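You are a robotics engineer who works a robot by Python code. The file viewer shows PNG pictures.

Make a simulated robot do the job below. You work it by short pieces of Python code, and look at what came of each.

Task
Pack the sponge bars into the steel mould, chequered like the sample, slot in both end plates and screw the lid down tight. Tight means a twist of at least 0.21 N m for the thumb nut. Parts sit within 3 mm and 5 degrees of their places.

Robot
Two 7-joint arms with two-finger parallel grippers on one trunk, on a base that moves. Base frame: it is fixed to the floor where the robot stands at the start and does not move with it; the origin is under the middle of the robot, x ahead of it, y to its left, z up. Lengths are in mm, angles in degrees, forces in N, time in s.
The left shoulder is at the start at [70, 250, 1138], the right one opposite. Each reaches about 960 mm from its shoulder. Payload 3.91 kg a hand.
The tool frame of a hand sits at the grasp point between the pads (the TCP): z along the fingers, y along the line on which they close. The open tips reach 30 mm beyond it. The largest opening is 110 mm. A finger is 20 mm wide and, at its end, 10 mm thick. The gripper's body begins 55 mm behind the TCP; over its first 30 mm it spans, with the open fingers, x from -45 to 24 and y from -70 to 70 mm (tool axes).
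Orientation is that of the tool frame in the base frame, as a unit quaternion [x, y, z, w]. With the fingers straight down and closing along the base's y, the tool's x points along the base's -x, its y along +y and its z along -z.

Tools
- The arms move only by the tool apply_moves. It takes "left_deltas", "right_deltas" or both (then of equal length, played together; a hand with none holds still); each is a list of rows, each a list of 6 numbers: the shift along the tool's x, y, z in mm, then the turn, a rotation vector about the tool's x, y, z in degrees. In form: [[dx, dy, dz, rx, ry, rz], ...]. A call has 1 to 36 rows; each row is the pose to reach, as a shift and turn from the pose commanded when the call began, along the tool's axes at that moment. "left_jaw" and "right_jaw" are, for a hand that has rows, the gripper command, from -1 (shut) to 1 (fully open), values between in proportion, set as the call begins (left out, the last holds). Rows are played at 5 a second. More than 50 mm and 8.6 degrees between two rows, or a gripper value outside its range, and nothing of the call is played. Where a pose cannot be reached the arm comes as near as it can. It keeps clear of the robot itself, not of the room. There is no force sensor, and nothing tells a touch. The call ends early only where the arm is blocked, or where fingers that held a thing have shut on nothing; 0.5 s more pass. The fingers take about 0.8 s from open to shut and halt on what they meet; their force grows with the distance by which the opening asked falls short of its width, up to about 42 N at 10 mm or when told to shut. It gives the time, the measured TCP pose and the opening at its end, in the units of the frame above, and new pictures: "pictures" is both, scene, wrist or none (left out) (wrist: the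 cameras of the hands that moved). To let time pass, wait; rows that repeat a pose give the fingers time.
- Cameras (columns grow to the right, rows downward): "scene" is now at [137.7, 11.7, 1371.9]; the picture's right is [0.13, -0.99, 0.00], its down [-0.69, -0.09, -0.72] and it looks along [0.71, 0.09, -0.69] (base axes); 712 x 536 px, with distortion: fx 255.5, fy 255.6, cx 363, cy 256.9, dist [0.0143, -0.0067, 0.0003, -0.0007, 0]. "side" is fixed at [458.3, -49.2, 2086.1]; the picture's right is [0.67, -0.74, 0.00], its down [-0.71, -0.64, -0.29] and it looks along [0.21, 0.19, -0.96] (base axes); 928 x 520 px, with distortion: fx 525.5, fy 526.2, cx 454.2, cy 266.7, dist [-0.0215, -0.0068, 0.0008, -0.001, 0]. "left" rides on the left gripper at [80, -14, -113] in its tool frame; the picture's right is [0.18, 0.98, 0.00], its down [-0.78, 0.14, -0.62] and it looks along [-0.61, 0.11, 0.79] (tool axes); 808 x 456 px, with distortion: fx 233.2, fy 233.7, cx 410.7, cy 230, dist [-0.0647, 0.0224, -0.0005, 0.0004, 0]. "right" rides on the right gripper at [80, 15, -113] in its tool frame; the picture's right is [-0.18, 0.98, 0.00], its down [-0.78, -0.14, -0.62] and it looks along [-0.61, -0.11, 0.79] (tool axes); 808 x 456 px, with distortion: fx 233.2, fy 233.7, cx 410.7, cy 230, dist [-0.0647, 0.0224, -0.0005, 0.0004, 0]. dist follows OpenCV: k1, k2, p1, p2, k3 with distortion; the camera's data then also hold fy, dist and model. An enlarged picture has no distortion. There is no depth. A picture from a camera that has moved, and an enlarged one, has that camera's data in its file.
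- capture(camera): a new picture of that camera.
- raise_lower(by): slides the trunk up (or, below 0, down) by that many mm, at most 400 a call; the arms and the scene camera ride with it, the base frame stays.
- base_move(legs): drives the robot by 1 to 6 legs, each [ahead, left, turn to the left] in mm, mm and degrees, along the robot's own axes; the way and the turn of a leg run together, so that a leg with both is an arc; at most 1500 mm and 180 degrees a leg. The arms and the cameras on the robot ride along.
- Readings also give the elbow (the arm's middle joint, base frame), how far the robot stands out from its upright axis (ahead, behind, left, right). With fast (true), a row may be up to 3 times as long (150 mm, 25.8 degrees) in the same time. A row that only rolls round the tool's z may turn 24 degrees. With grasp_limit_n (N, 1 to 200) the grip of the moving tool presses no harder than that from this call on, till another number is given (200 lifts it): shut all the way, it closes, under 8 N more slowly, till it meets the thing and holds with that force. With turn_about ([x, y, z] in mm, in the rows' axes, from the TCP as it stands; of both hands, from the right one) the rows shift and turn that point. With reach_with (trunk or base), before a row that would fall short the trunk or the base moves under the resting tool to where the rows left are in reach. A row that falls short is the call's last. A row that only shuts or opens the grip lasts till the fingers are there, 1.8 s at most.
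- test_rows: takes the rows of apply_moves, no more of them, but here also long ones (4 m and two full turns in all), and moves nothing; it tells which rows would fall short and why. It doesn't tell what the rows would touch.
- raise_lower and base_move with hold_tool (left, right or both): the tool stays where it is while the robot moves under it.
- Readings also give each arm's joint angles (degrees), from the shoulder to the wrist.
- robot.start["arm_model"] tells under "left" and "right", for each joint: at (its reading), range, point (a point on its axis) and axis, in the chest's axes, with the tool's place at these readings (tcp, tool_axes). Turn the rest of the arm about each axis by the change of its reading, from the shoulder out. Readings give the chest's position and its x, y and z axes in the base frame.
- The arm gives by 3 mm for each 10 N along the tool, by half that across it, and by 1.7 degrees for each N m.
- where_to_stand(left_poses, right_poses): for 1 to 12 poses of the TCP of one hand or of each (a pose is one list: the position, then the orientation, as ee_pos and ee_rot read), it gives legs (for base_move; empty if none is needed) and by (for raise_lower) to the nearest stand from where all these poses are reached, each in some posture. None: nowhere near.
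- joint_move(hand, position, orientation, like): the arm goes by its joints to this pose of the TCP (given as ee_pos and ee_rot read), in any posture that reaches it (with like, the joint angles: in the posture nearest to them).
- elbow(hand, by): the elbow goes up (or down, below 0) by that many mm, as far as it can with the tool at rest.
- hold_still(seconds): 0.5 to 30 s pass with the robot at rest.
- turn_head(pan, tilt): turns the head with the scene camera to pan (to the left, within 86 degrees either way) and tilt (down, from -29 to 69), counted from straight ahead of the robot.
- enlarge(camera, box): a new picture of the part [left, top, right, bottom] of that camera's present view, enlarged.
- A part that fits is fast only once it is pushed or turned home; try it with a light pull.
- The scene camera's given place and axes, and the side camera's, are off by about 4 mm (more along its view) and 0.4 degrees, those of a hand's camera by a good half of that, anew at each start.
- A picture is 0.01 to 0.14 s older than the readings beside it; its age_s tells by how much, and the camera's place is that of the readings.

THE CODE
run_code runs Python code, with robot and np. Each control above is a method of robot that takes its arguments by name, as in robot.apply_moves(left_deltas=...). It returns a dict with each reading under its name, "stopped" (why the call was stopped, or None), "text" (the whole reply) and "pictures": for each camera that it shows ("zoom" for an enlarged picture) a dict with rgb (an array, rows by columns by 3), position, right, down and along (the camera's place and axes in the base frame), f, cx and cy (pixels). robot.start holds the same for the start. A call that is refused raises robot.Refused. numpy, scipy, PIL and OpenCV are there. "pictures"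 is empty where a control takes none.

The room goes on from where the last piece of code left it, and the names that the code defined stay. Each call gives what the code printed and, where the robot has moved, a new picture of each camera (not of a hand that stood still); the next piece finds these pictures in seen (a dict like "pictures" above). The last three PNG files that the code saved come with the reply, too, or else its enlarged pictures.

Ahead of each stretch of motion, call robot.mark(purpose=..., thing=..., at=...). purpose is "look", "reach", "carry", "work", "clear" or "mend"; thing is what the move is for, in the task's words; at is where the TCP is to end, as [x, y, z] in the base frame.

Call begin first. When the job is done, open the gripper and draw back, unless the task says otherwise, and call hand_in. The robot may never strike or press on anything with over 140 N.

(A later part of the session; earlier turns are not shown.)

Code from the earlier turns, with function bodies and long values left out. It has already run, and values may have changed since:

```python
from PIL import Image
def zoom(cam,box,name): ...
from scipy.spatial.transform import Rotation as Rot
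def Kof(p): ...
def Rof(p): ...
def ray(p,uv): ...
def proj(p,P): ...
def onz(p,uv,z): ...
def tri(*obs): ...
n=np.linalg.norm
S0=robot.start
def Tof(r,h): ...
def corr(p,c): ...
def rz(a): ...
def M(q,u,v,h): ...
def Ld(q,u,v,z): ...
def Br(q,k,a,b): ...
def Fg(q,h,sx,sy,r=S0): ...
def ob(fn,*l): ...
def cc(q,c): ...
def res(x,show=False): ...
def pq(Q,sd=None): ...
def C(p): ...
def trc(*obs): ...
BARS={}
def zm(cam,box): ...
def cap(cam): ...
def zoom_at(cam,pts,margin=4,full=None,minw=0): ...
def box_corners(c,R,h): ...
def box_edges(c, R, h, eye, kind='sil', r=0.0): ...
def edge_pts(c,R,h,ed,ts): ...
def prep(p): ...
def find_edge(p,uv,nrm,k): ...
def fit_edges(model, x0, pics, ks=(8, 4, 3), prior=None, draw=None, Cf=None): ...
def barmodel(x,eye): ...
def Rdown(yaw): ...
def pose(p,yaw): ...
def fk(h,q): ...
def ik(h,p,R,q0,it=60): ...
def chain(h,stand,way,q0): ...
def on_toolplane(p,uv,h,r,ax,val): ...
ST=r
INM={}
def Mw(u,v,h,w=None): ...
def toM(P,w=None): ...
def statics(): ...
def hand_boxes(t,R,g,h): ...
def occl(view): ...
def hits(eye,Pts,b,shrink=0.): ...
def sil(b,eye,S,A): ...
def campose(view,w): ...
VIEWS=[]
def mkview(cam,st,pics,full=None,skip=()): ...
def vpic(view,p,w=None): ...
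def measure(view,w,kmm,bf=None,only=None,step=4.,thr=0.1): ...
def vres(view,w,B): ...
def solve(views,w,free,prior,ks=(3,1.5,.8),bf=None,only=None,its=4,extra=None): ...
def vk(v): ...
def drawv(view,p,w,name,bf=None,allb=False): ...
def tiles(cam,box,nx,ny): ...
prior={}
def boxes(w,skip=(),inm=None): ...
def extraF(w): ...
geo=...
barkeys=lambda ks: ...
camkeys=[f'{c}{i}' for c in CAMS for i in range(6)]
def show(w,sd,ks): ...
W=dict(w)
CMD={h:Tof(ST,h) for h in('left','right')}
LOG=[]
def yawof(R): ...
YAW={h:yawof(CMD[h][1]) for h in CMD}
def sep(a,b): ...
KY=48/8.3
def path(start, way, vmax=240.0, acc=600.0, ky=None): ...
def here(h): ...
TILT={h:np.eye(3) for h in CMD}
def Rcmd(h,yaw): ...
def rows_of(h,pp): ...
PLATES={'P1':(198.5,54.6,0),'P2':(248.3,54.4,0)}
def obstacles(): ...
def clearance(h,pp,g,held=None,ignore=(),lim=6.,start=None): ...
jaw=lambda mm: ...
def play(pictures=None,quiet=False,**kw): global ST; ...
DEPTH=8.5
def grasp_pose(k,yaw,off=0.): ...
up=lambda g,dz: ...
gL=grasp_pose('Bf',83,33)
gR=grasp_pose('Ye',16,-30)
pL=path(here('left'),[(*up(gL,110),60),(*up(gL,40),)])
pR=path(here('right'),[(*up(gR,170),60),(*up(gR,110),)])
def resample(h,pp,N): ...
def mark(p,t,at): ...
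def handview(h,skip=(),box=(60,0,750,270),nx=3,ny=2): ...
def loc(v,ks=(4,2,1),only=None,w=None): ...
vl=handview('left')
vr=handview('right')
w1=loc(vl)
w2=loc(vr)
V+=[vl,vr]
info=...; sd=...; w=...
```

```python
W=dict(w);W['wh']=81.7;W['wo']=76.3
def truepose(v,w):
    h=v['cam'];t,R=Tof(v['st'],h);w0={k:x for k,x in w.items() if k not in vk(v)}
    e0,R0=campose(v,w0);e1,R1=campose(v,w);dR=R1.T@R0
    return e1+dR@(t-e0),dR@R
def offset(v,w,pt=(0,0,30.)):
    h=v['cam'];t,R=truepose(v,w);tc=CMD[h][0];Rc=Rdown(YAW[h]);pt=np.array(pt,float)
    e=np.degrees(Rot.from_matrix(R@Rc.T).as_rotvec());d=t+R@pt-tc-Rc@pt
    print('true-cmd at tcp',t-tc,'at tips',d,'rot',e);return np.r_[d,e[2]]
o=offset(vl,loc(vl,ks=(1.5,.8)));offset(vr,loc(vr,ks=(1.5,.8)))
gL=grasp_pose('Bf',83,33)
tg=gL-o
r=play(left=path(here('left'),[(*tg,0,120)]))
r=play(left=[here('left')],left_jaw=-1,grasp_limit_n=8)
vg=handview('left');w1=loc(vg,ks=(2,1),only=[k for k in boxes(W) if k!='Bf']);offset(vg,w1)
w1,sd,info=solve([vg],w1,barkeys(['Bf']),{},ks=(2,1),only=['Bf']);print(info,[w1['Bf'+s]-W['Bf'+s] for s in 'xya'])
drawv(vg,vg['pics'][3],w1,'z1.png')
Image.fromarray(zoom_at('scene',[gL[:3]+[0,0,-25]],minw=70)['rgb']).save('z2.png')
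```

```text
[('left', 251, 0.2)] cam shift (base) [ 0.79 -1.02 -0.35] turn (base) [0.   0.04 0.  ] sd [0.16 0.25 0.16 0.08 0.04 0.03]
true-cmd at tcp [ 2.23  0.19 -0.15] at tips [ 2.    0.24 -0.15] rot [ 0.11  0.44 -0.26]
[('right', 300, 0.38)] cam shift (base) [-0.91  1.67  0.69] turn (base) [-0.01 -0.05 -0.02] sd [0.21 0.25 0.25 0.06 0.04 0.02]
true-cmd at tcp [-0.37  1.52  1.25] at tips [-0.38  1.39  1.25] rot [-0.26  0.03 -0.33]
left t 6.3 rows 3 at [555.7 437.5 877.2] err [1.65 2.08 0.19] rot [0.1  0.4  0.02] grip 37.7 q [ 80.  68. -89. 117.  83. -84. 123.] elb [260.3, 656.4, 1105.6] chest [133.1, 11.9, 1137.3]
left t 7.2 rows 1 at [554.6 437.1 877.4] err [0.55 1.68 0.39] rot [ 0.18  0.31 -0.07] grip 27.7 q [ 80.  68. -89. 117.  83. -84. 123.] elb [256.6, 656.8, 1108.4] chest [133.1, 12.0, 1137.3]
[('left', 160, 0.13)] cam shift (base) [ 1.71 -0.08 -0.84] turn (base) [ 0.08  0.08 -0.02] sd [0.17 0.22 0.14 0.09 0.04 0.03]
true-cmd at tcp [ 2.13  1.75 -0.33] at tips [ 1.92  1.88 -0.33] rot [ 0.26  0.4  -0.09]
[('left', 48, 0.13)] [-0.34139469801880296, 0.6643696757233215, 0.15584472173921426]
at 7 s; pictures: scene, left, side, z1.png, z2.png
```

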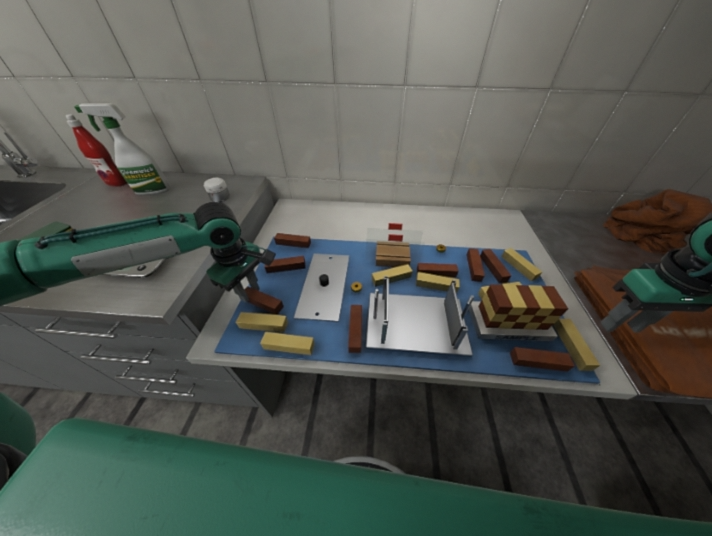

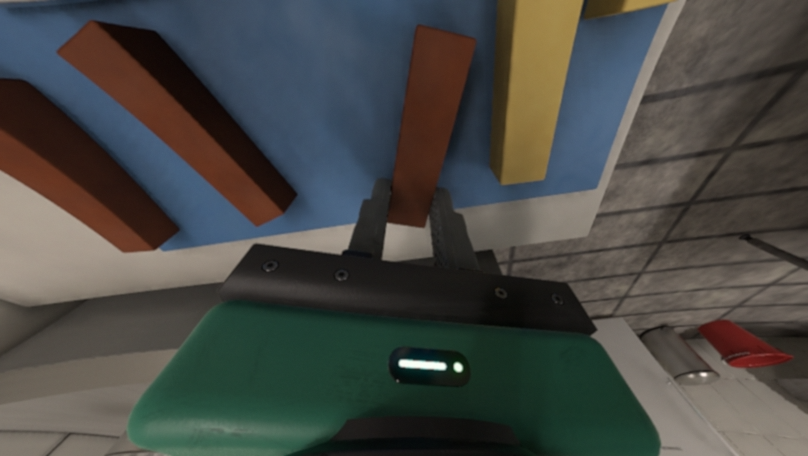

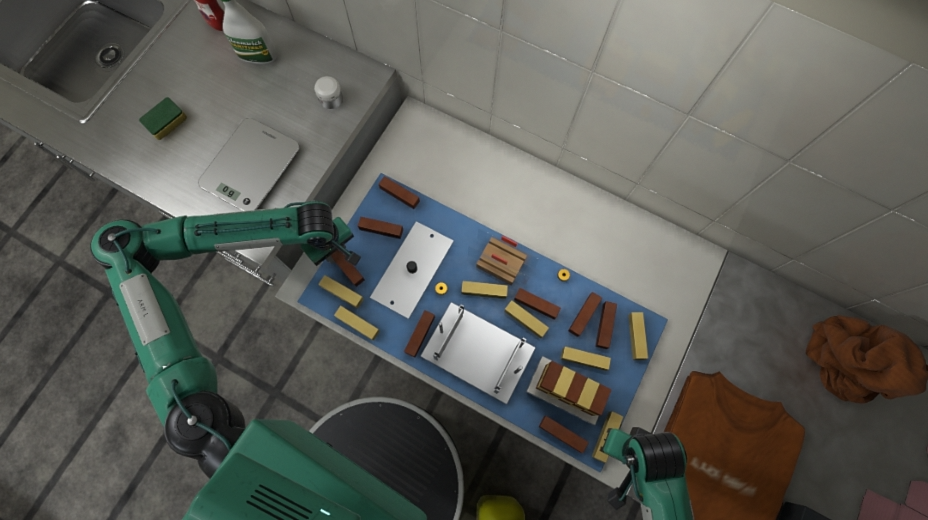

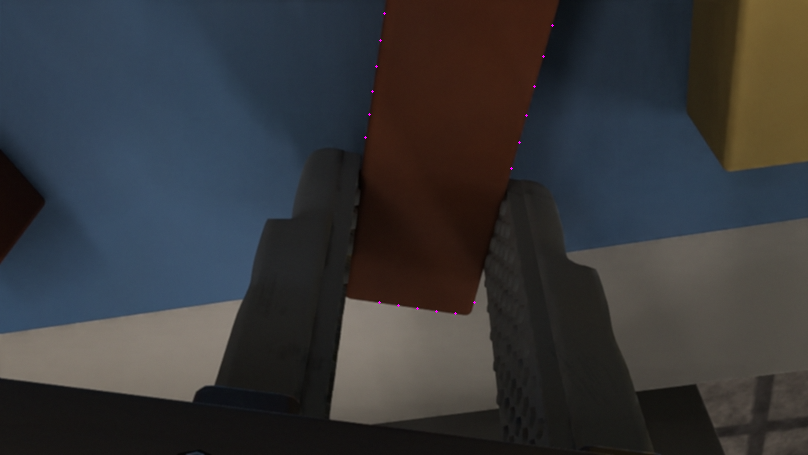

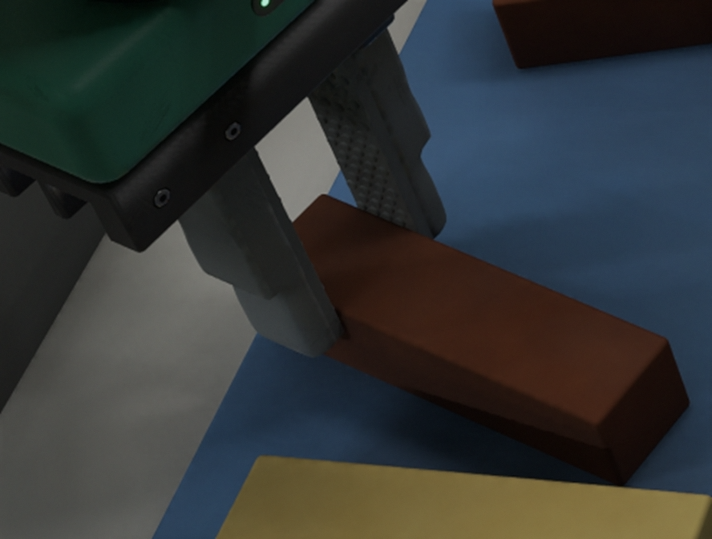

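```python
_b1=boxes
def boxes(w,skip=(),inm=None):
    B=_b1(w,skip,inm)
    for k in BARS:
        if k in B and (w.get(k+'p',0) or w.get(k+'r',0)):
            c,R,h,r_=B[k];B[k]=(c,R@Rot.from_rotvec(np.radians([w.get(k+'r',0),w.get(k+'p',0),0])).as_matrix(),h,r_)
    return B
def inhand(v,w,k):
    t,R=truepose(v,w);b=boxes(w)[k];c=R.T@(b[0]-t);Rb=R.T@b[1]
    if Rb[0,0]>0: Rb=Rb@rz(180)
    print('in hand',c,np.degrees(Rot.from_matrix(Rb@np.diag([-1.,1,-1])).as_rotvec()));return c,Rb,np.array([55,14,14.])
HELD=inhand(vg,w1,'Bf')
def place_pose(v,h,held,flip=0):
    # TCP pose that puts the held bar's middle at lateral v, its underside h above the floor
    a=W['myaw']+flip;Rb=Rdown(a)@held[1];a-=((np.degrees(np.arctan2(Rb[1,0],Rb[0,0]))-W['myaw'])+90)%180-90
    return np.r_[Mw(0,v,h+14)-Rdown(a)@held[0],a]
OFF={'left':np.array([1.8,.8,0,-.15]),'right':np.array([0,.7,.8,-.3])}
fin=place_pose(36,.5,HELD);hov=place_pose(33,15,HELD)-OFF['left'];top=place_pose(28,135,HELD)
a=here('left')
pp=path(a,[(*a[:2],985,a[3],70),(*top,35),(*hov,0,160)])
print(len(pp),clearance('left',pp,28,HELD,ignore=['Bf'],lim=10))
```

```text
in hand [34.02  0.2  35.28] [0.43 0.21 0.01]
16 {('held', 'table'): (4.0, 0)}
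at 7 s; pictures: none, as the robot has not moved
```

```python
mark("carry","brown sponge bar",fin)
r=play(left=pp)
def set_held(w,k,t,R,held):
    w=dict(w);c=t+R@held[0];Rb=R@held[1];w[k+'x'],w[k+'y']=c[:2];w[k+'a']=float(np.degrees(np.arctan2(Rb[1,0],Rb[0,0])))
    w[k+'z']=c[2]-((w['zf']+2*w['bw']*INM[k] if k in INM else w['zm'])+w['bw']);w[k+'p']=w[k+'r']=1e-6;return w
def barM(w,k):
    b=boxes(w)[k];m=toM(b[0],w);a=(w[k+'a']-w['myaw']+90)%180-90
    return np.r_[m[0],m[1],m[2]-14,a,w.get(k+'p',0),w.get(k+'r',0)]
MOULD=['base','wallL','wallR']+[a+b+c for a in('cho','chi') for b in 'FB' for c in 'LR']
def sceneview(box=(350,270,490,365),nx=1,ny=1,skip=()):
    v=mkview('scene',ST,tiles('scene',box,nx,ny),skip=skip)
    for i,k in enumerate(vk(v)): prior[k]=(0,.5 if i<3 else .08)
    return v
def check_held(h,k,draw=True):
    v=handview(h,box=(120,0,700,270),nx=2,ny=2);t,R=Tof(ST,h);w=set_held(W,k,t,R,HELD)
    w=loc(v,ks=(3,1.5,.8),only=[x for x in boxes(W) if x!=k],w=w);o=offset(v,w)
    w=set_held(w,k,*truepose(v,w),HELD);print('by grasp: bar u,v,h,yaw',barM(w,k))
    pr={k+'z':(w[k+'z'],.5),k+'p':(0,1),k+'r':(0,.5)}
    w,sd,info=solve([v],w,[k+s for s in 'xyazpr'],pr,ks=(3,1.5,.8),only=[k]);print('hand cam: bar',barM(w,k),info)
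    if draw:
        measure(v,w,.8);drawv(v,zm(h,[200,0,620,270]),w,'z1.png')
    return v,w,o
vh,w1,o=check_held('left','Bf')
vs=sceneview()
w2,sd,info=solve([vs],w1,vk(vs),prior,ks=(2,1),only=MOULD+['Bg','Ya','Yd']);print(info,[round(w2[k],2) for k in vk(vs)])
w2,sd,info=solve([vs,vh],w2,['Bf'+s for s in 'xyazpr'],{},ks=(2,1),only=['Bf']);print('both',barM(w2,'Bf'),info)
measure(vs,w2,1);drawv(vs,vs['pics'][0],w2,'z2.png')
```

```text
left t 11.0 rows 16 at [635.8  61.6 905. ] err [-0.17  1.41 -0.56] rot [-0.03  0.23 -0.08] grip 27.7 q [ 86.  14. -91. 101.  86. -88.  90.] elb [525.6, 414.3, 1110.4] chest [132.8, 9.4, 1138.3]
[('left', 292, 0.53)] cam shift (base) [-1.43 -0.5   0.53] turn (base) [ 0.01  0.   -0.02] sd [0.11 0.14 0.05 0.04 0.02 0.02]
true-cmd at tcp [-1.59  0.9  -0.02] at tips [-1.71  0.89 -0.02] rot [-0.02  0.23 -0.1 ]
by grasp: bar u,v,h,yaw [-3.42 33.86 15.11  0.05  0.    0.  ]
hand cam: bar [-1.01 33.08 14.47 -0.03  0.76  0.25] [('left', 43, 0.32)]
[('scene', 380, 0.44)] [0.16, 0.15, -0.23, 0.06, -0.0, 0.05]
both [-0.97 33.11 14.06 -0.04  0.45 -0.03] [('scene', 43, 0.2), ('left', 43, 0.12)]
at 11 s; pictures: scene, left, side, z1.png, z2.png
```

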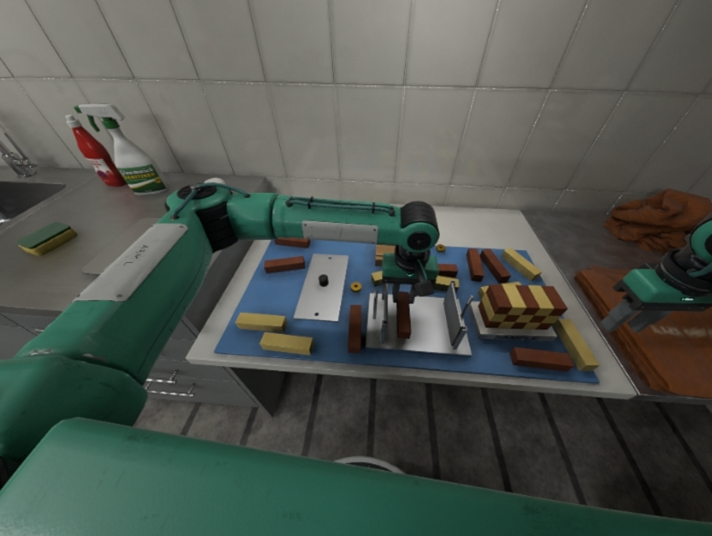

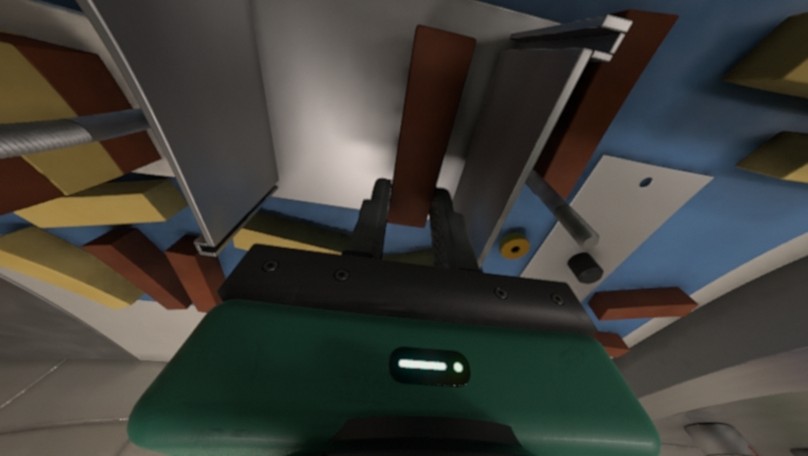

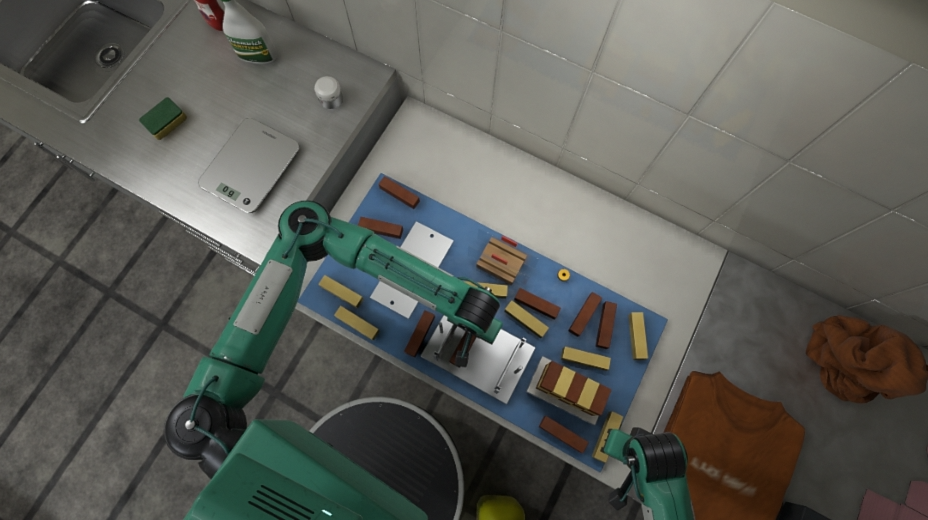

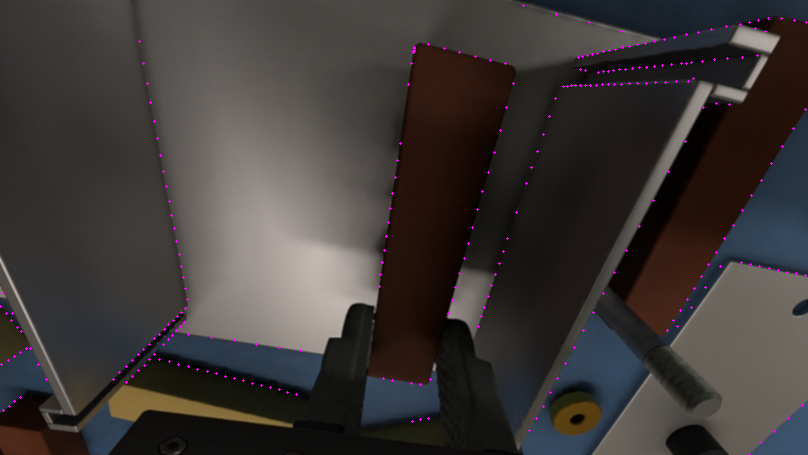

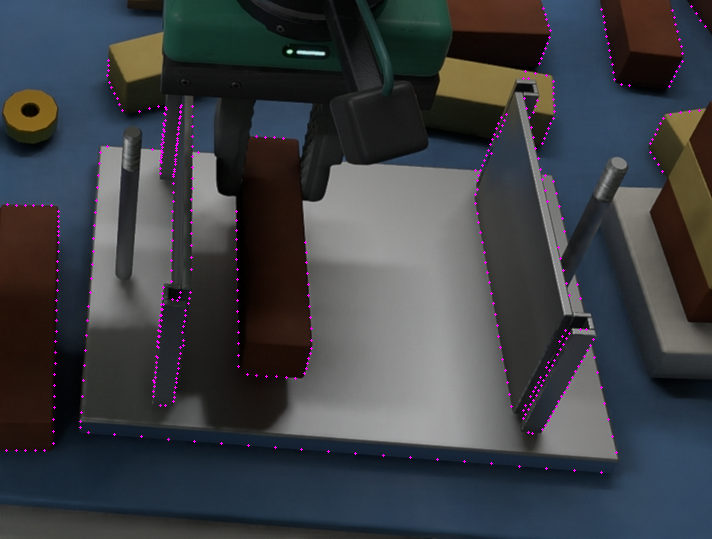

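```python
rr=robot.capture(camera='left');print(rr['text']);print(rr.keys())
for v in VIEWS:
    if v['cam'] in('left','right'):
        t,R=Tof(v['st'],v['cam']);print(v['id'],v['cam'],R.T@(v['full']['position']-t),np.degrees(Rot.from_matrix(R.T@v['R'].T).as_rotvec()),np.ptp([p['position'] for p in v['pics']],axis=0))
```

```text
taken
dict_keys(['stopped', 'text', 'taken', 'pictures'])
2 left [  81.16  -16.26 -112.91] [-31.65 -26.37  76.78] [0. 0. 0.]
3 right [  81.33   13.5  -113.04] [-27.72 -33.28  96.08] [0. 0. 0.]
5 left [  79.39  -15.53 -112.71] [-31.7  -26.28  76.57] [0. 0. 0.]
6 right [  80.59   15.75 -111.95] [-27.44 -33.27  96.09] [0. 0. 0.]
7 left [  79.24  -16.42 -113.4 ] [-31.64 -26.41  76.53] [0. 0. 0.]
8 right [  79.34   12.72 -111.85] [-27.63 -33.13  96.17] [0. 0. 0.]
9 left [  80.74  -15.68 -113.99] [-31.58 -26.39  76.45] [0. 0. 0.]
10 left [  78.32  -16.75 -113.  ] [-31.7  -26.3   76.53] [0. 0. 0.]
at 11 s; pictures: none, as the robot has not moved
```

```python
MOUNT={}
for v in (VIEWS[2],VIEWS[3]):
    t,R=Tof(S0,v['cam']);e,Rc=campose(v,{k:x for k,x in W.items() if k not in vk(v)});MOUNT[v['cam']]=(R.T@(e-t),Rc@R)
    print(MOUNT[v['cam']][0])
def truepose(v,w):
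    e,Rc=campose(v,w);m,Rm=MOUNT[v['cam']];R=Rc.T@Rm;return e-R@m,R
HELD=inhand(vh,w2,'Bf');o=offset(vh,w2)
b=barM(w2,'Bf')
def to_target(h,b,u,v,hh):
    return here(h)+np.r_[rz(W['myaw'])@np.array([u-b[0],v-b[1],hh-b[2]]),-b[3]]
tg=to_target('left',b,0,36,.3)
r=play(left=path(here('left'),[(*tg,0,50)]))
mark("clear","brown sponge bar",tg)
r=play(left=[here('left')],left_jaw=jaw(37))
INM['Bf']=0
def look_mould(h,ks,guess,draw=True,hand=True):
    # guess: bar -> (u,v); measures these bars as they lie in the mould
    global W
    w=dict(W)
    for k,(u,v) in guess.items():
        w[k+'x'],w[k+'y']=Mw(u,v,0)[:2];w[k+'a']=w['myaw'];w[k+'z']=w[k+'p']=w[k+'r']=0.
    vs=sceneview();ref=[x for x in boxes(W) if x not in INM]
    w,sd,info=solve([vs],w,vk(vs),prior,ks=(2,1),only=ref);vv=[vs]
    if hand:
        v=handview(h,box=(120,0,700,270),nx=2,ny=2);w=loc(v,ks=(3,1.5,.8),only=ref,w=w);offset(v,w);vv.append(v)
    pr={k+s:(w[k+s],3.) for k in ks for s in 'xya'}
    w,sd,info=solve(vv,w,barkeys(ks),pr,ks=(2.5,1.2,.7),only=ks)
    for k in ks: print(k,'layer',INM[k],barM(w,k)[:4],'sd',round(sd[k+'x'],2),round(sd[k+'y'],2))
    print(info)
    if draw:
        drawv(vs,vs['pics'][0],w,'z2.png')
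        if hand: drawv(v,zm(h,[200,0,620,270]),w,'z1.png')
    W=w
look_mould('left',['Bf'],{'Bf':(0,36)})
```

```text
[  78.98  -14.52 -108.67]
[  77.87   15.56 -111.78]
in hand [34.37 -0.26 36.42] [0.06 0.24 0.37]
true-cmd at tcp [1.16 1.41 0.08] at tips [1.05 1.4  0.08] rot [-0.02  0.21  0.16]
left t 11.7 rows 2 at [637.9  63.6 891.2] err [ 1.65  0.38 -0.6 ] rot [-0.03  0.23 -0.12] grip 27.7 q [ 85.  15. -92. 101.  84. -87.  89.] elb [526.8, 420.6, 1102.5] chest [132.8, 9.6, 1138.4]
left t 12.2 rows 1 at [637.8  63.4 891.2] err [ 1.55  0.18 -0.6 ] rot [-0.03  0.23 -0.12] grip 37.7 q [ 85.  15. -92. 101.  84. -88.  89.] elb [526.8, 420.6, 1102.5] chest [132.8, 9.5, 1138.3]
[('left', 236, 0.57)] cam shift (base) [-1.24 -0.56  1.54] turn (base) [ 0.06 -0.09 -0.12] sd [0.12 0.14 0.06 0.04 0.02 0.02]
true-cmd at tcp [1.12 1.44 0.42] at tips [1.   1.44 0.42] rot [-0.01  0.23  0.12]
Bf layer 0 [ 0.1  36.12 -0.08  0.03] sd 0.09 0.05
[('scene', 43, 0.5), ('left', 61, 0.19)]
at 12 s; pictures: scene, left, side, z2.png, z1.png
```

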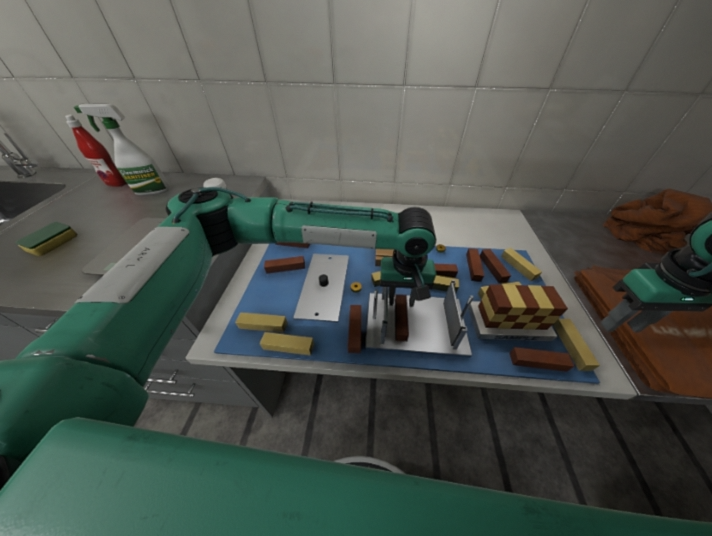

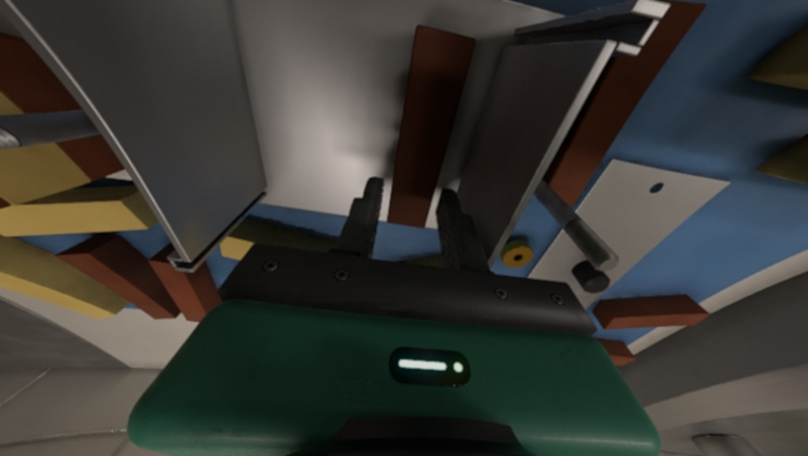

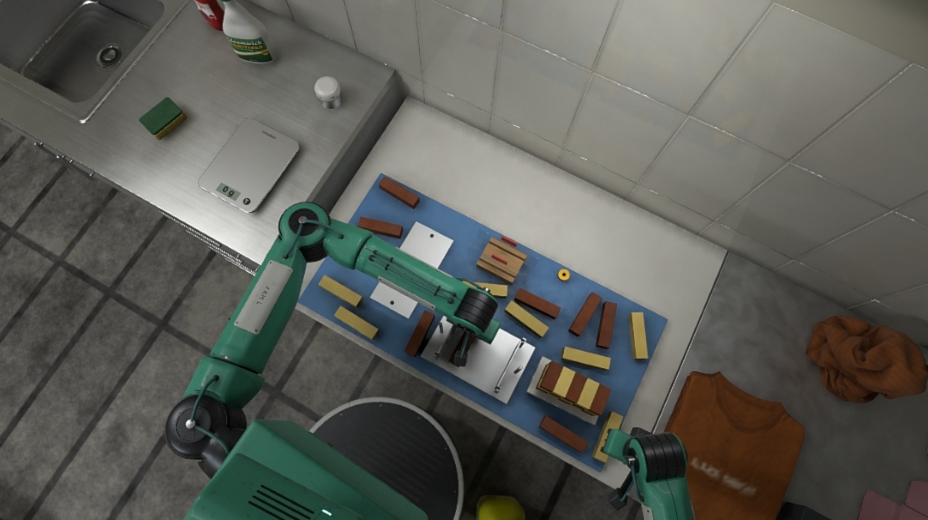

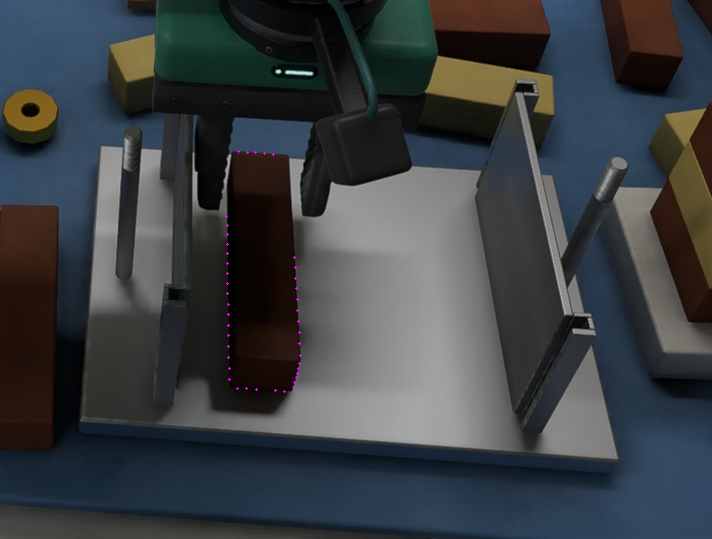

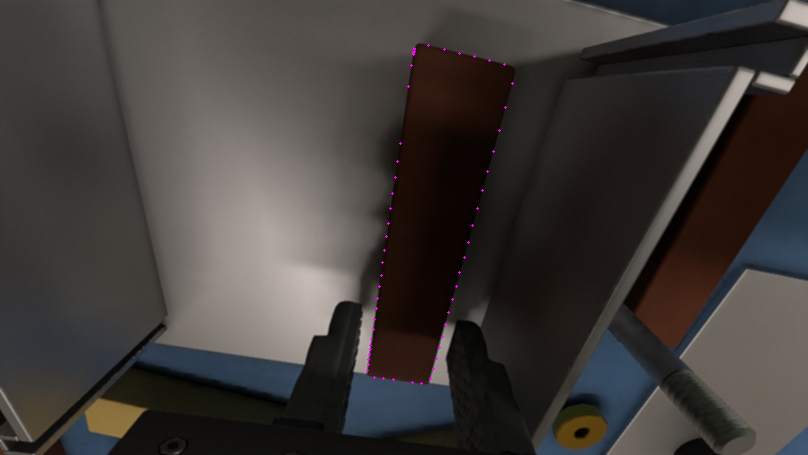

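```python
OFF['left']=np.array([1.3,1.3,.2,.1])
NAME=lambda k:('brown' if k[0]=='B' else 'yellow')+' sponge bar'
def safe(h,pp,g,held=None,ignore=(),need=2.5,allow=()):
    c=clearance(h,np.array(pp)+OFF[h],g,held,ignore,lim=8,start=here(h)+OFF[h]);print('rows',len(pp),'near',c)
    bad={k:v for k,v in c.items() if v[0]<need and k not in allow and k!=('held','table')}
    if bad: raise RuntimeError('too near '+str(bad))
    t=robot.test_rows(**{h+'_deltas':rows_of(h,pp)})['text']
    if 'every row is in reach' not in t: raise RuntimeError(t)
def fetch(h,k,yaw,off=0.,zout=1010,zin=965,allow=(),g=None,dz=0):
    global HELD,W
    gp=up(grasp_pose(k,yaw,off),dz);tg=gp-OFF[h];a=here(h)
    way=([(*a[:2],zout,a[3],45)] if a[2]<zout-15 else [])+[(*tg[:2],zin,tg[3],55),(*tg,0,160)]
    pp=path(a,way);safe(h,pp,g or ST[h+'_grip_width'],allow=allow)
    mark("reach",NAME(k),gp);play(**{h:pp},**({h+'_jaw':jaw(g)} if g else {}))
    play(**{h:[here(h)],h+'_jaw':-1},grasp_limit_n=8,quiet=True)
    print('grip',ST[h+'_grip_width']);assert 26<ST[h+'_grip_width']<29.5
    v=handview(h,box=(120,0,700,270),nx=2,ny=2);w=loc(v,ks=(3,1.5,.8),only=[x for x in boxes(W) if x!=k]);offset(v,w)
    w,sd,info=solve([v],w,barkeys([k]),{k+s:(W[k+s],2) for s in 'xya'},ks=(3,1.5,.8),only=[k]);print('moved by grip',info,np.array([w[k+s]-W[k+s] for s in 'xya']))
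    HELD=inhand(v,w,k)
def bring(h,k,v,hh,flip=0,zup=985,vtop=None,allow=()):
    global HELD
    hov=place_pose(v,hh,HELD,flip);tg=hov-OFF[h];top=place_pose(v if vtop is None else vtop,135,HELD,flip)-OFF[h];a=here(h)
    pp=path(a,[(*a[:2],zup,a[3],65),(*top,30),(*tg,0,160)]);safe(h,pp,28,HELD,[k],allow=allow)
    mark("carry",NAME(k),hov);play(**{h:pp})
    return see_held(h,k)
def see_held(h,k):
    global HELD
    vh=handview(h,box=(120,0,700,270),nx=2,ny=2);w=set_held(W,k,CMD[h][0]+OFF[h][:3],Rdown(YAW[h]+OFF[h][3]),HELD);ref=[x for x in boxes(W) if x!=k]
    w=loc(vh,ks=(3,1.5,.8),only=ref,w=w);o=offset(vh,w)
    w=set_held(w,k,*truepose(vh,w),HELD);print('by grasp',barM(w,k))
    vs=sceneview();w,sd,info=solve([vs],w,vk(vs),prior,ks=(2,1),only=ref)
    pr={k+'z':(w[k+'z'],.7),k+'p':(0,1),k+'r':(0,.5),k+'x':(w[k+'x'],1),k+'y':(w[k+'y'],1)}
    w,sd,info=solve([vs,vh],w,[k+s for s in 'xyazpr'],pr,ks=(2,1,.7),only=[k]);b=barM(w,k);print('held bar u,v,h,yaw,pitch,roll',b,info)
    drawv(vs,vs['pics'][0],w,'z2.png');drawv(vh,zm(h,[200,0,620,270]),w,'z1.png')
    HELD=inhand(vh,w,k);return b
fetch('left','Y2',-78,0)
b=bring('left','Y2',3,12)
```

```text
rows 18 near {('fp', 'wallL'): (7.1, 2), ('fp', 'Bf'): (5.0, 0), ('fm', 'Bf'): (4.7, 0), ('fp2', 'wallL'): (2.3, 1), ('body', 'studL'): (6.1, 0), ('fp', 'Y2'): (4.9, 16), ('fm', 'Y2'): (4.9, 16)}
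Traceback (most recent call last):
  File "code27", line 36, in <module>
    fetch('left','Y2',-78,0)
    ~~~~~^^^^^^^^^^^^^^^^^^^
  File "code27", line 13, in fetch
    pp=path(a,way);safe(h,pp,g or ST[h+'_grip_width'],allow=allow)
                   ~~~~^^^^^^^^^^^^^^^^^^^^^^^^^^^^^^^^^^^^^^^^^^^
  File "code27", line 6, in safe
    if bad: raise RuntimeError('too near '+str(bad))
            ^^^^^^^^^^^^^^^^^^^^^^^^^^^^^^^^^^^^^^^^
RuntimeError: too near {('fp2', 'wallL'): (2.3, 1)}
at 12 s; pictures: none, as the robot has not moved
```

```python
def outpt(a):
    m=toM(a[:3])
    if abs(m[1])<75 and abs(m[0])<75: m[1]-=np.clip(m[1]*.25,-9,9)
    return Mw(*m)[:2]
def fetch(h,k,yaw,off=0.,zout=1010,zin=965,allow=(),g=None,dz=0):
    global HELD,W
    gp=up(grasp_pose(k,yaw,off),dz);tg=gp-OFF[h];a=here(h)
    way=([(*outpt(a),zout,a[3],45)] if a[2]<zout-15 else [])+([(*tg[:2],zin,tg[3],55)] if zin else [])+[(*tg,0,160)]
    pp=path(a,way);safe(h,pp,g or ST[h+'_grip_width'],allow=allow)
    mark("reach",NAME(k),gp);play(**{h:pp},**({h+'_jaw':jaw(g)} if g else {}))
    play(**{h:[here(h)],h+'_jaw':-1},grasp_limit_n=8,quiet=True)
    print('grip',ST[h+'_grip_width']);assert 26<ST[h+'_grip_width']<29.5
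    v=handview(h,box=(120,0,700,270),nx=2,ny=2);w=loc(v,ks=(3,1.5,.8),only=[x for x in boxes(W) if x!=k]);offset(v,w)
    w,sd,info=solve([v],w,barkeys([k]),{k+s:(W[k+s],2) for s in 'xya'},ks=(3,1.5,.8),only=[k]);print('moved by grip',info,np.array([w[k+s]-W[k+s] for s in 'xya']))
    HELD=inhand(v,w,k)
fetch('left','Y2',-78,0)
b=bring('left','Y2',3,12)
```

```text
rows 18 near {('fp', 'wallL'): (7.5, 0), ('fp', 'Bf'): (4.2, 0), ('fm', 'Bf'): (5.0, 0), ('fp2', 'wallL'): (2.5, 0), ('body', 'studL'): (6.1, 0), ('fp', 'Y2'): (4.9, 16), ('fm', 'Y2'): (4.9, 16)}
left t 16.2 rows 18 at [497.7 366.  878.2] err [1.12 1.26 1.54] rot [-0.12  0.39  0.18] grip 37.7 q [ 78.  67. -89. 130.  80. -86. -24.] elb [262.2, 653.5, 1102.0] chest [132.2, 12.0, 1138.5]
grip 27.5
[('left', 85, 0.17)] cam shift (base) [-0.48  1.58  0.03] turn (base) [-0.18 -0.11 -0.03] sd [0.55 0.52 0.35 0.15 0.13 0.05]
true-cmd at tcp [1.73 0.93 1.09] at tips [1.69 0.94 1.09] rot [0.02 0.08 0.27]
moved by grip [('left', 32, 0.19)] [-0.14 -0.08  0.02]
in hand [ 0.38 -0.44 36.47] [-0.07 -0.03  0.15]
rows 19 near {('held', 'table'): (2.8, 0), ('held', 'Bf'): (5.2, 18), ('fp', 'Bf'): (4.6, 18)}
left t 21.3 rows 19 at [611.5  23.  903.2] err [ 1.05 -0.4  -0.35] rot [ 0.34  0.04 -0.32] grip 27.1 q [ 87.  10. -93. 102.  86. -87.  95.] elb [537.4, 386.2, 1112.6] chest [133.7, 10.0, 1137.2]
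[('left', 295, 0.6)] cam shift (base) [-0.36 -0.45  2.05] turn (base) [ 0.08  0.02 -0.01] sd [0.14 0.14 0.08 0.05 0.03 0.03]
true-cmd at tcp [ 2.31  0.6  -0.42] at tips [ 2.34  0.68 -0.42] rot [ 0.16 -0.07 -0.04]
by grasp [ 0.89  2.17 11.38 -0.14  0.    0.  ]
held bar u,v,h,yaw,pitch,roll [ 0.94  2.28 11.49 -0.25 -0.25 -0.24] [('scene', 28, 0.16), ('left', 31, 0.31)]
in hand [ 0.33 -0.34 36.37] [ 0.38 -0.14  0.26]
at 21 s; pictures: scene, left, side, z2.png, z1.png
```

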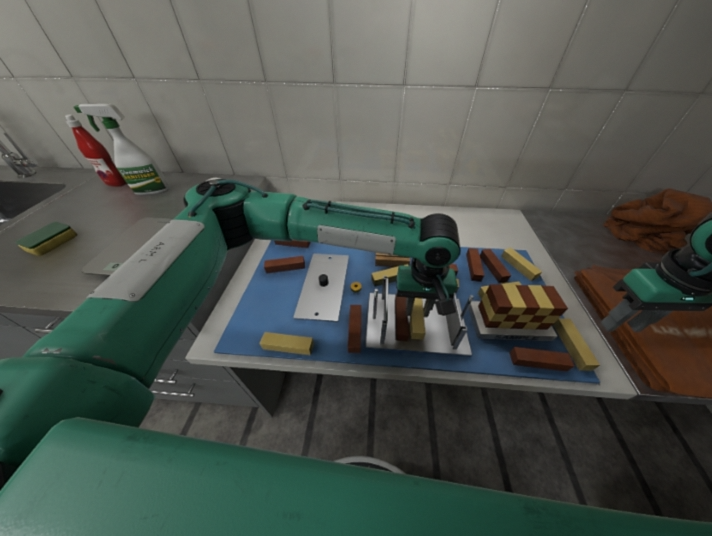

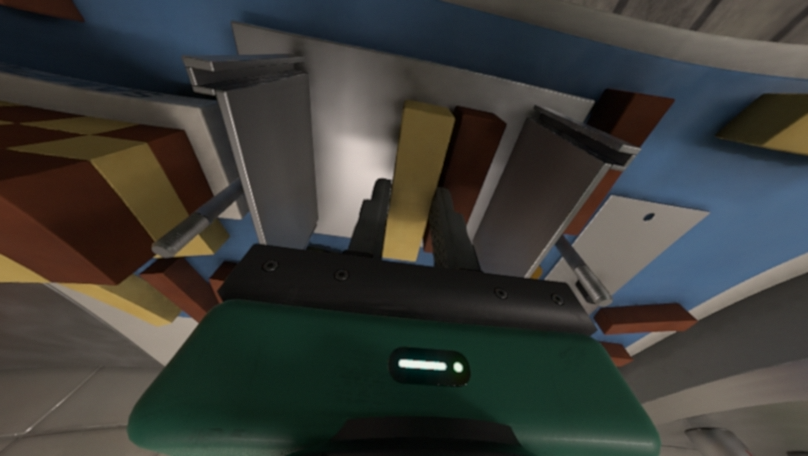

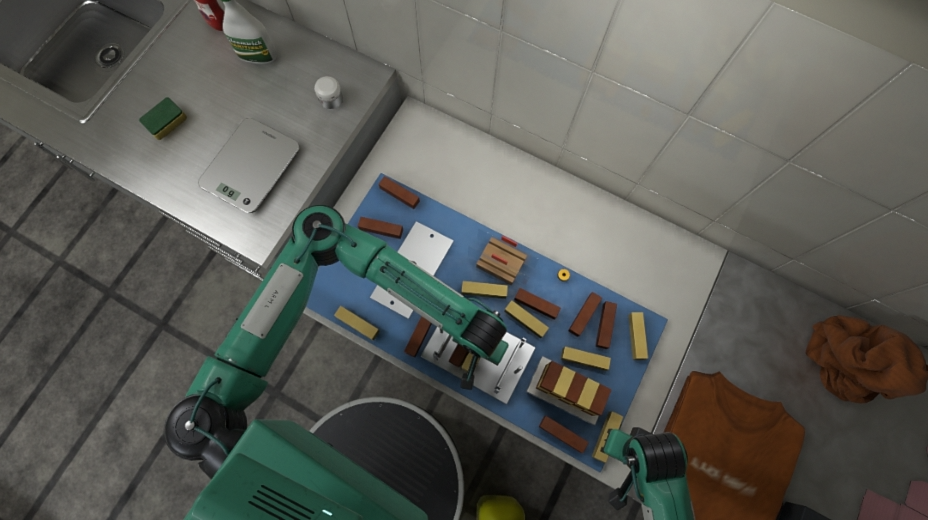

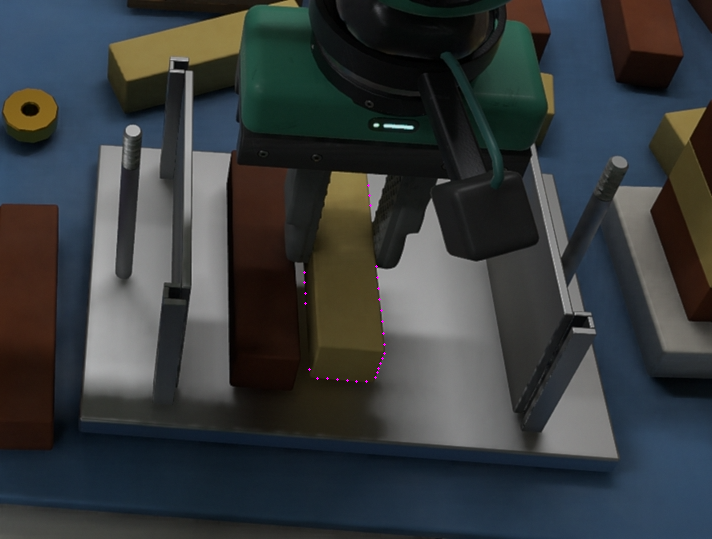

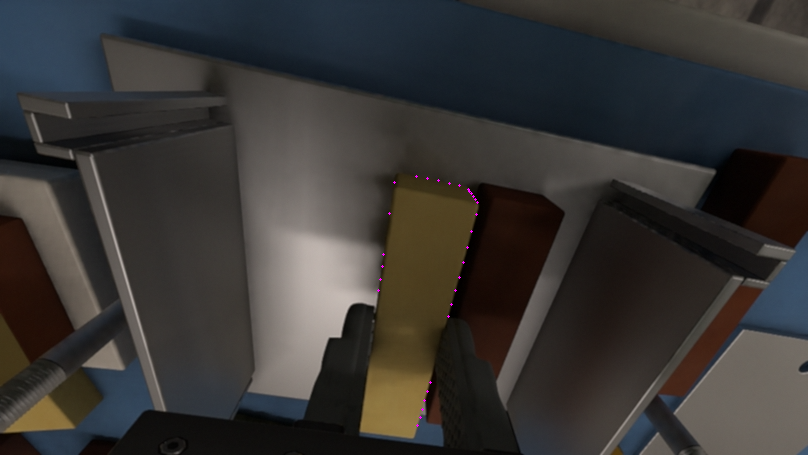

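```python
def slide(h,k,b,v,hh,u=0.,speed=45,vmid=None):
    tg=to_target(h,b,u,v,hh);way=[(*tg,0,speed)]
    if vmid is not None: way=[(*to_target(h,b,u,vmid,hh),2,speed)]+way
    mark("carry",NAME(k),tg);play(**{h:path(here(h),way)},quiet=True)
slide('left','Y2',b,30,9,vmid=6)
W['Bfx'],W['Bfy']=Mw(0,58,0)[:2]
b=see_held('left','Y2')
```

```text
[('left', 284, 0.44)] cam shift (base) [ 0.06 -1.22 -0.42] turn (base) [ 0.08 -0.07  0.01] sd [0.13 0.14 0.06 0.04 0.03 0.02]
true-cmd at tcp [ 2.03  0.69 -0.67] at tips [ 2.03  0.8  -0.67] rot [0.22 0.01 0.18]
by grasp [-0.28 30.19  8.74  0.22  0.    0.  ]
held bar u,v,h,yaw,pitch,roll [-0.28 30.06  8.83  0.13 -0.23 -0.09] [('scene', 14, 0.23), ('left', 31, 0.24)]
in hand [ 0.33 -0.47 36.28] [ 0.31 -0.18  0.35]
at 23 s; pictures: scene, left, side, z2.png, z1.png
```

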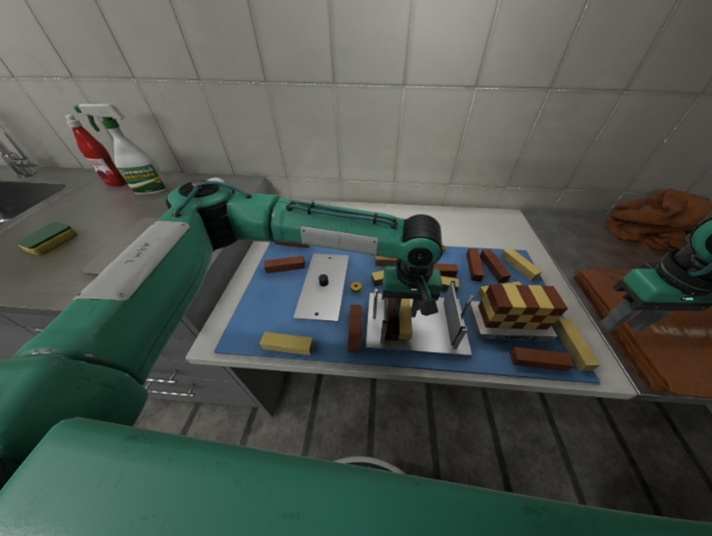

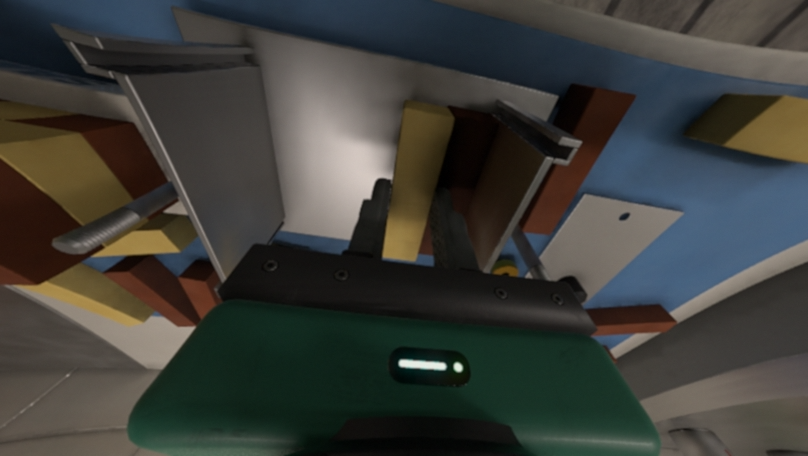

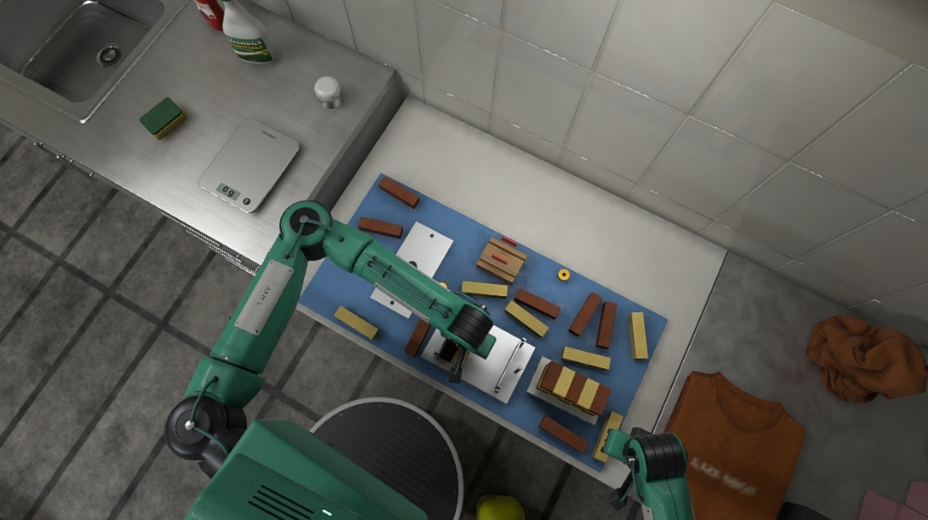

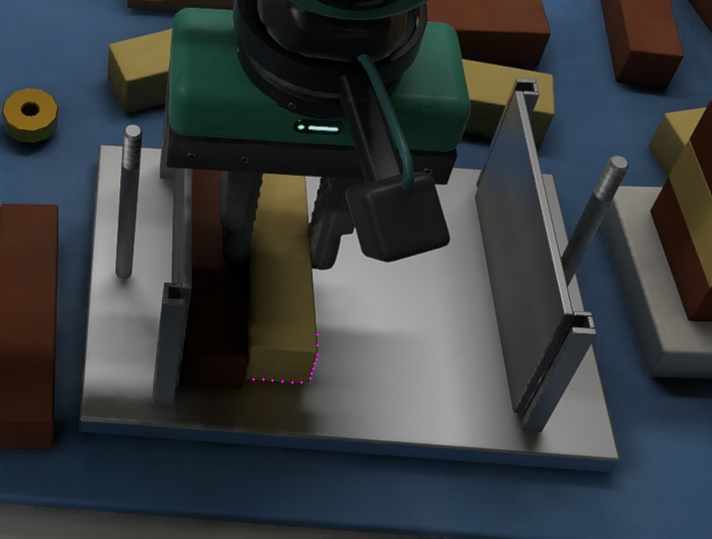

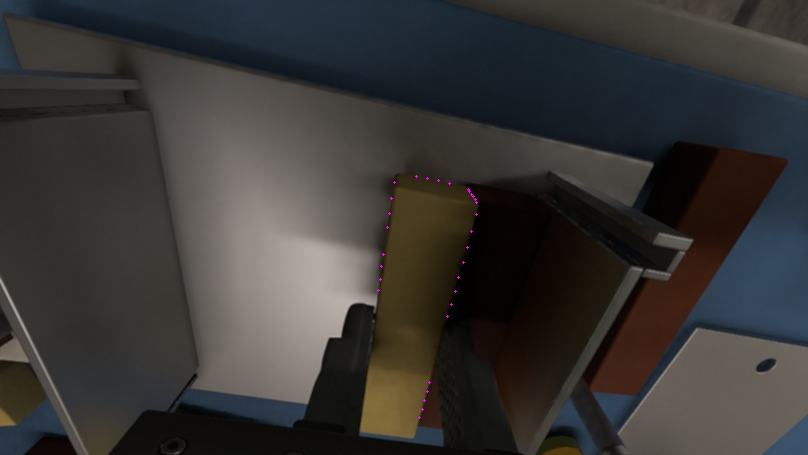

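```python
def release(h,k,layer,u,v,g=37):
    mark("clear",NAME(k),here(h));play(**{h:[here(h)],h+'_jaw':jaw(g)},quiet=True);INM[k]=layer
    W[k+'x'],W[k+'y']=Mw(u,v,0)[:2];W[k+'a']=W['myaw'];W[k+'z']=W[k+'p']=W[k+'r']=0.
def survey(ks,draw=True,skip=()):
    global W
    vs=sceneview(skip=skip);vt=mkview('side',ST,[zm('side',[405,305,550,400])],skip=skip);ref=[x for x in boxes(W) if x not in INM]
    w,sd,info=solve([vs],W,vk(vs),prior,ks=(2,1),only=ref)
    w,sd,info=solve([vs,vt],w,barkeys(ks),{k+s:(w[k+s],1.5) for k in ks for s in 'xya'},ks=(2,1,.6),only=ks)
    for k in ks: print(k,'layer',INM[k],barM(w,k)[:4],'sd',round(sd[k+'x'],2),round(sd[k+'y'],2))
    print(info);W=w
    if draw: drawv(vt,vt['pics'][0],w,'z3.png')
release('left','Y2',0,0,30)
look_mould('left',['Y2'],{},draw=False)
assert abs(barM(W,'Y2')[1]-30)<1.5 and abs(barM(W,'Y2')[0])<1.2
OFF['left']=np.array([1.7,1.,.2,.1])
fetch('left','Bd',-61,33)
survey(['Bf','Y2'])
```

```text
[('left', 258, 0.45)] cam shift (base) [ 0.02 -1.08 -0.37] turn (base) [ 0.05 -0.07  0.  ] sd [0.14 0.14 0.06 0.05 0.03 0.02]
true-cmd at tcp [ 1.87  0.75 -0.49] at tips [ 1.83  0.88 -0.49] rot [0.24 0.07 0.17]
Y2 layer 0 [-0.3  30.07 -0.08  0.03] sd 0.11 0.07
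[('scene', 14, 0.48), ('left', 54, 0.36)]
rows 15 near {('fp', 'Bf'): (6.2, 0), ('fp', 'Y2'): (6.2, 0), ('fm', 'Y2'): (6.2, 0), ('fp', 'Bd'): (4.8, 13), ('fm', 'Bd'): (4.8, 13)}
left t 26.7 rows 15 at [696.2 382.5 876.6] err [ 0.95  1.6  -0.06] rot [0.37 0.18 0.05] grip 37.5 q [ 83.  47. -90.  94.  85. -85. -23.] elb [389.7, 589.4, 1102.4] chest [133.4, 11.1, 1136.4]
grip 27.3
[('left', 80, 0.41)] cam shift (base) [-2.34  4.78  0.61] turn (base) [-0.76 -0.22 -0.86] sd [0.44 0.54 0.27 0.17 0.13 0.05]
true-cmd at tcp [1.29 3.19 0.83] at tips [1.23 2.78 0.83] rot [-0.8  0.1 -0.6]
moved by grip [('left', 36, 0.16)] [-0.44  1.7  -0.52]
in hand [32.99 -0.36 35.84] [-0.47  0.65 -0.17]
Bf layer 0 [-0.84 58.09 -0.08  0.28] sd 0.11 0.1
Y2 layer 0 [-0.25 29.98 -0.08 -0.01] sd 0.12 0.07
[('scene', 77, 0.52), ('side', 104, 0.21)]
at 28 s; pictures: scene, left, side, z3.png
```

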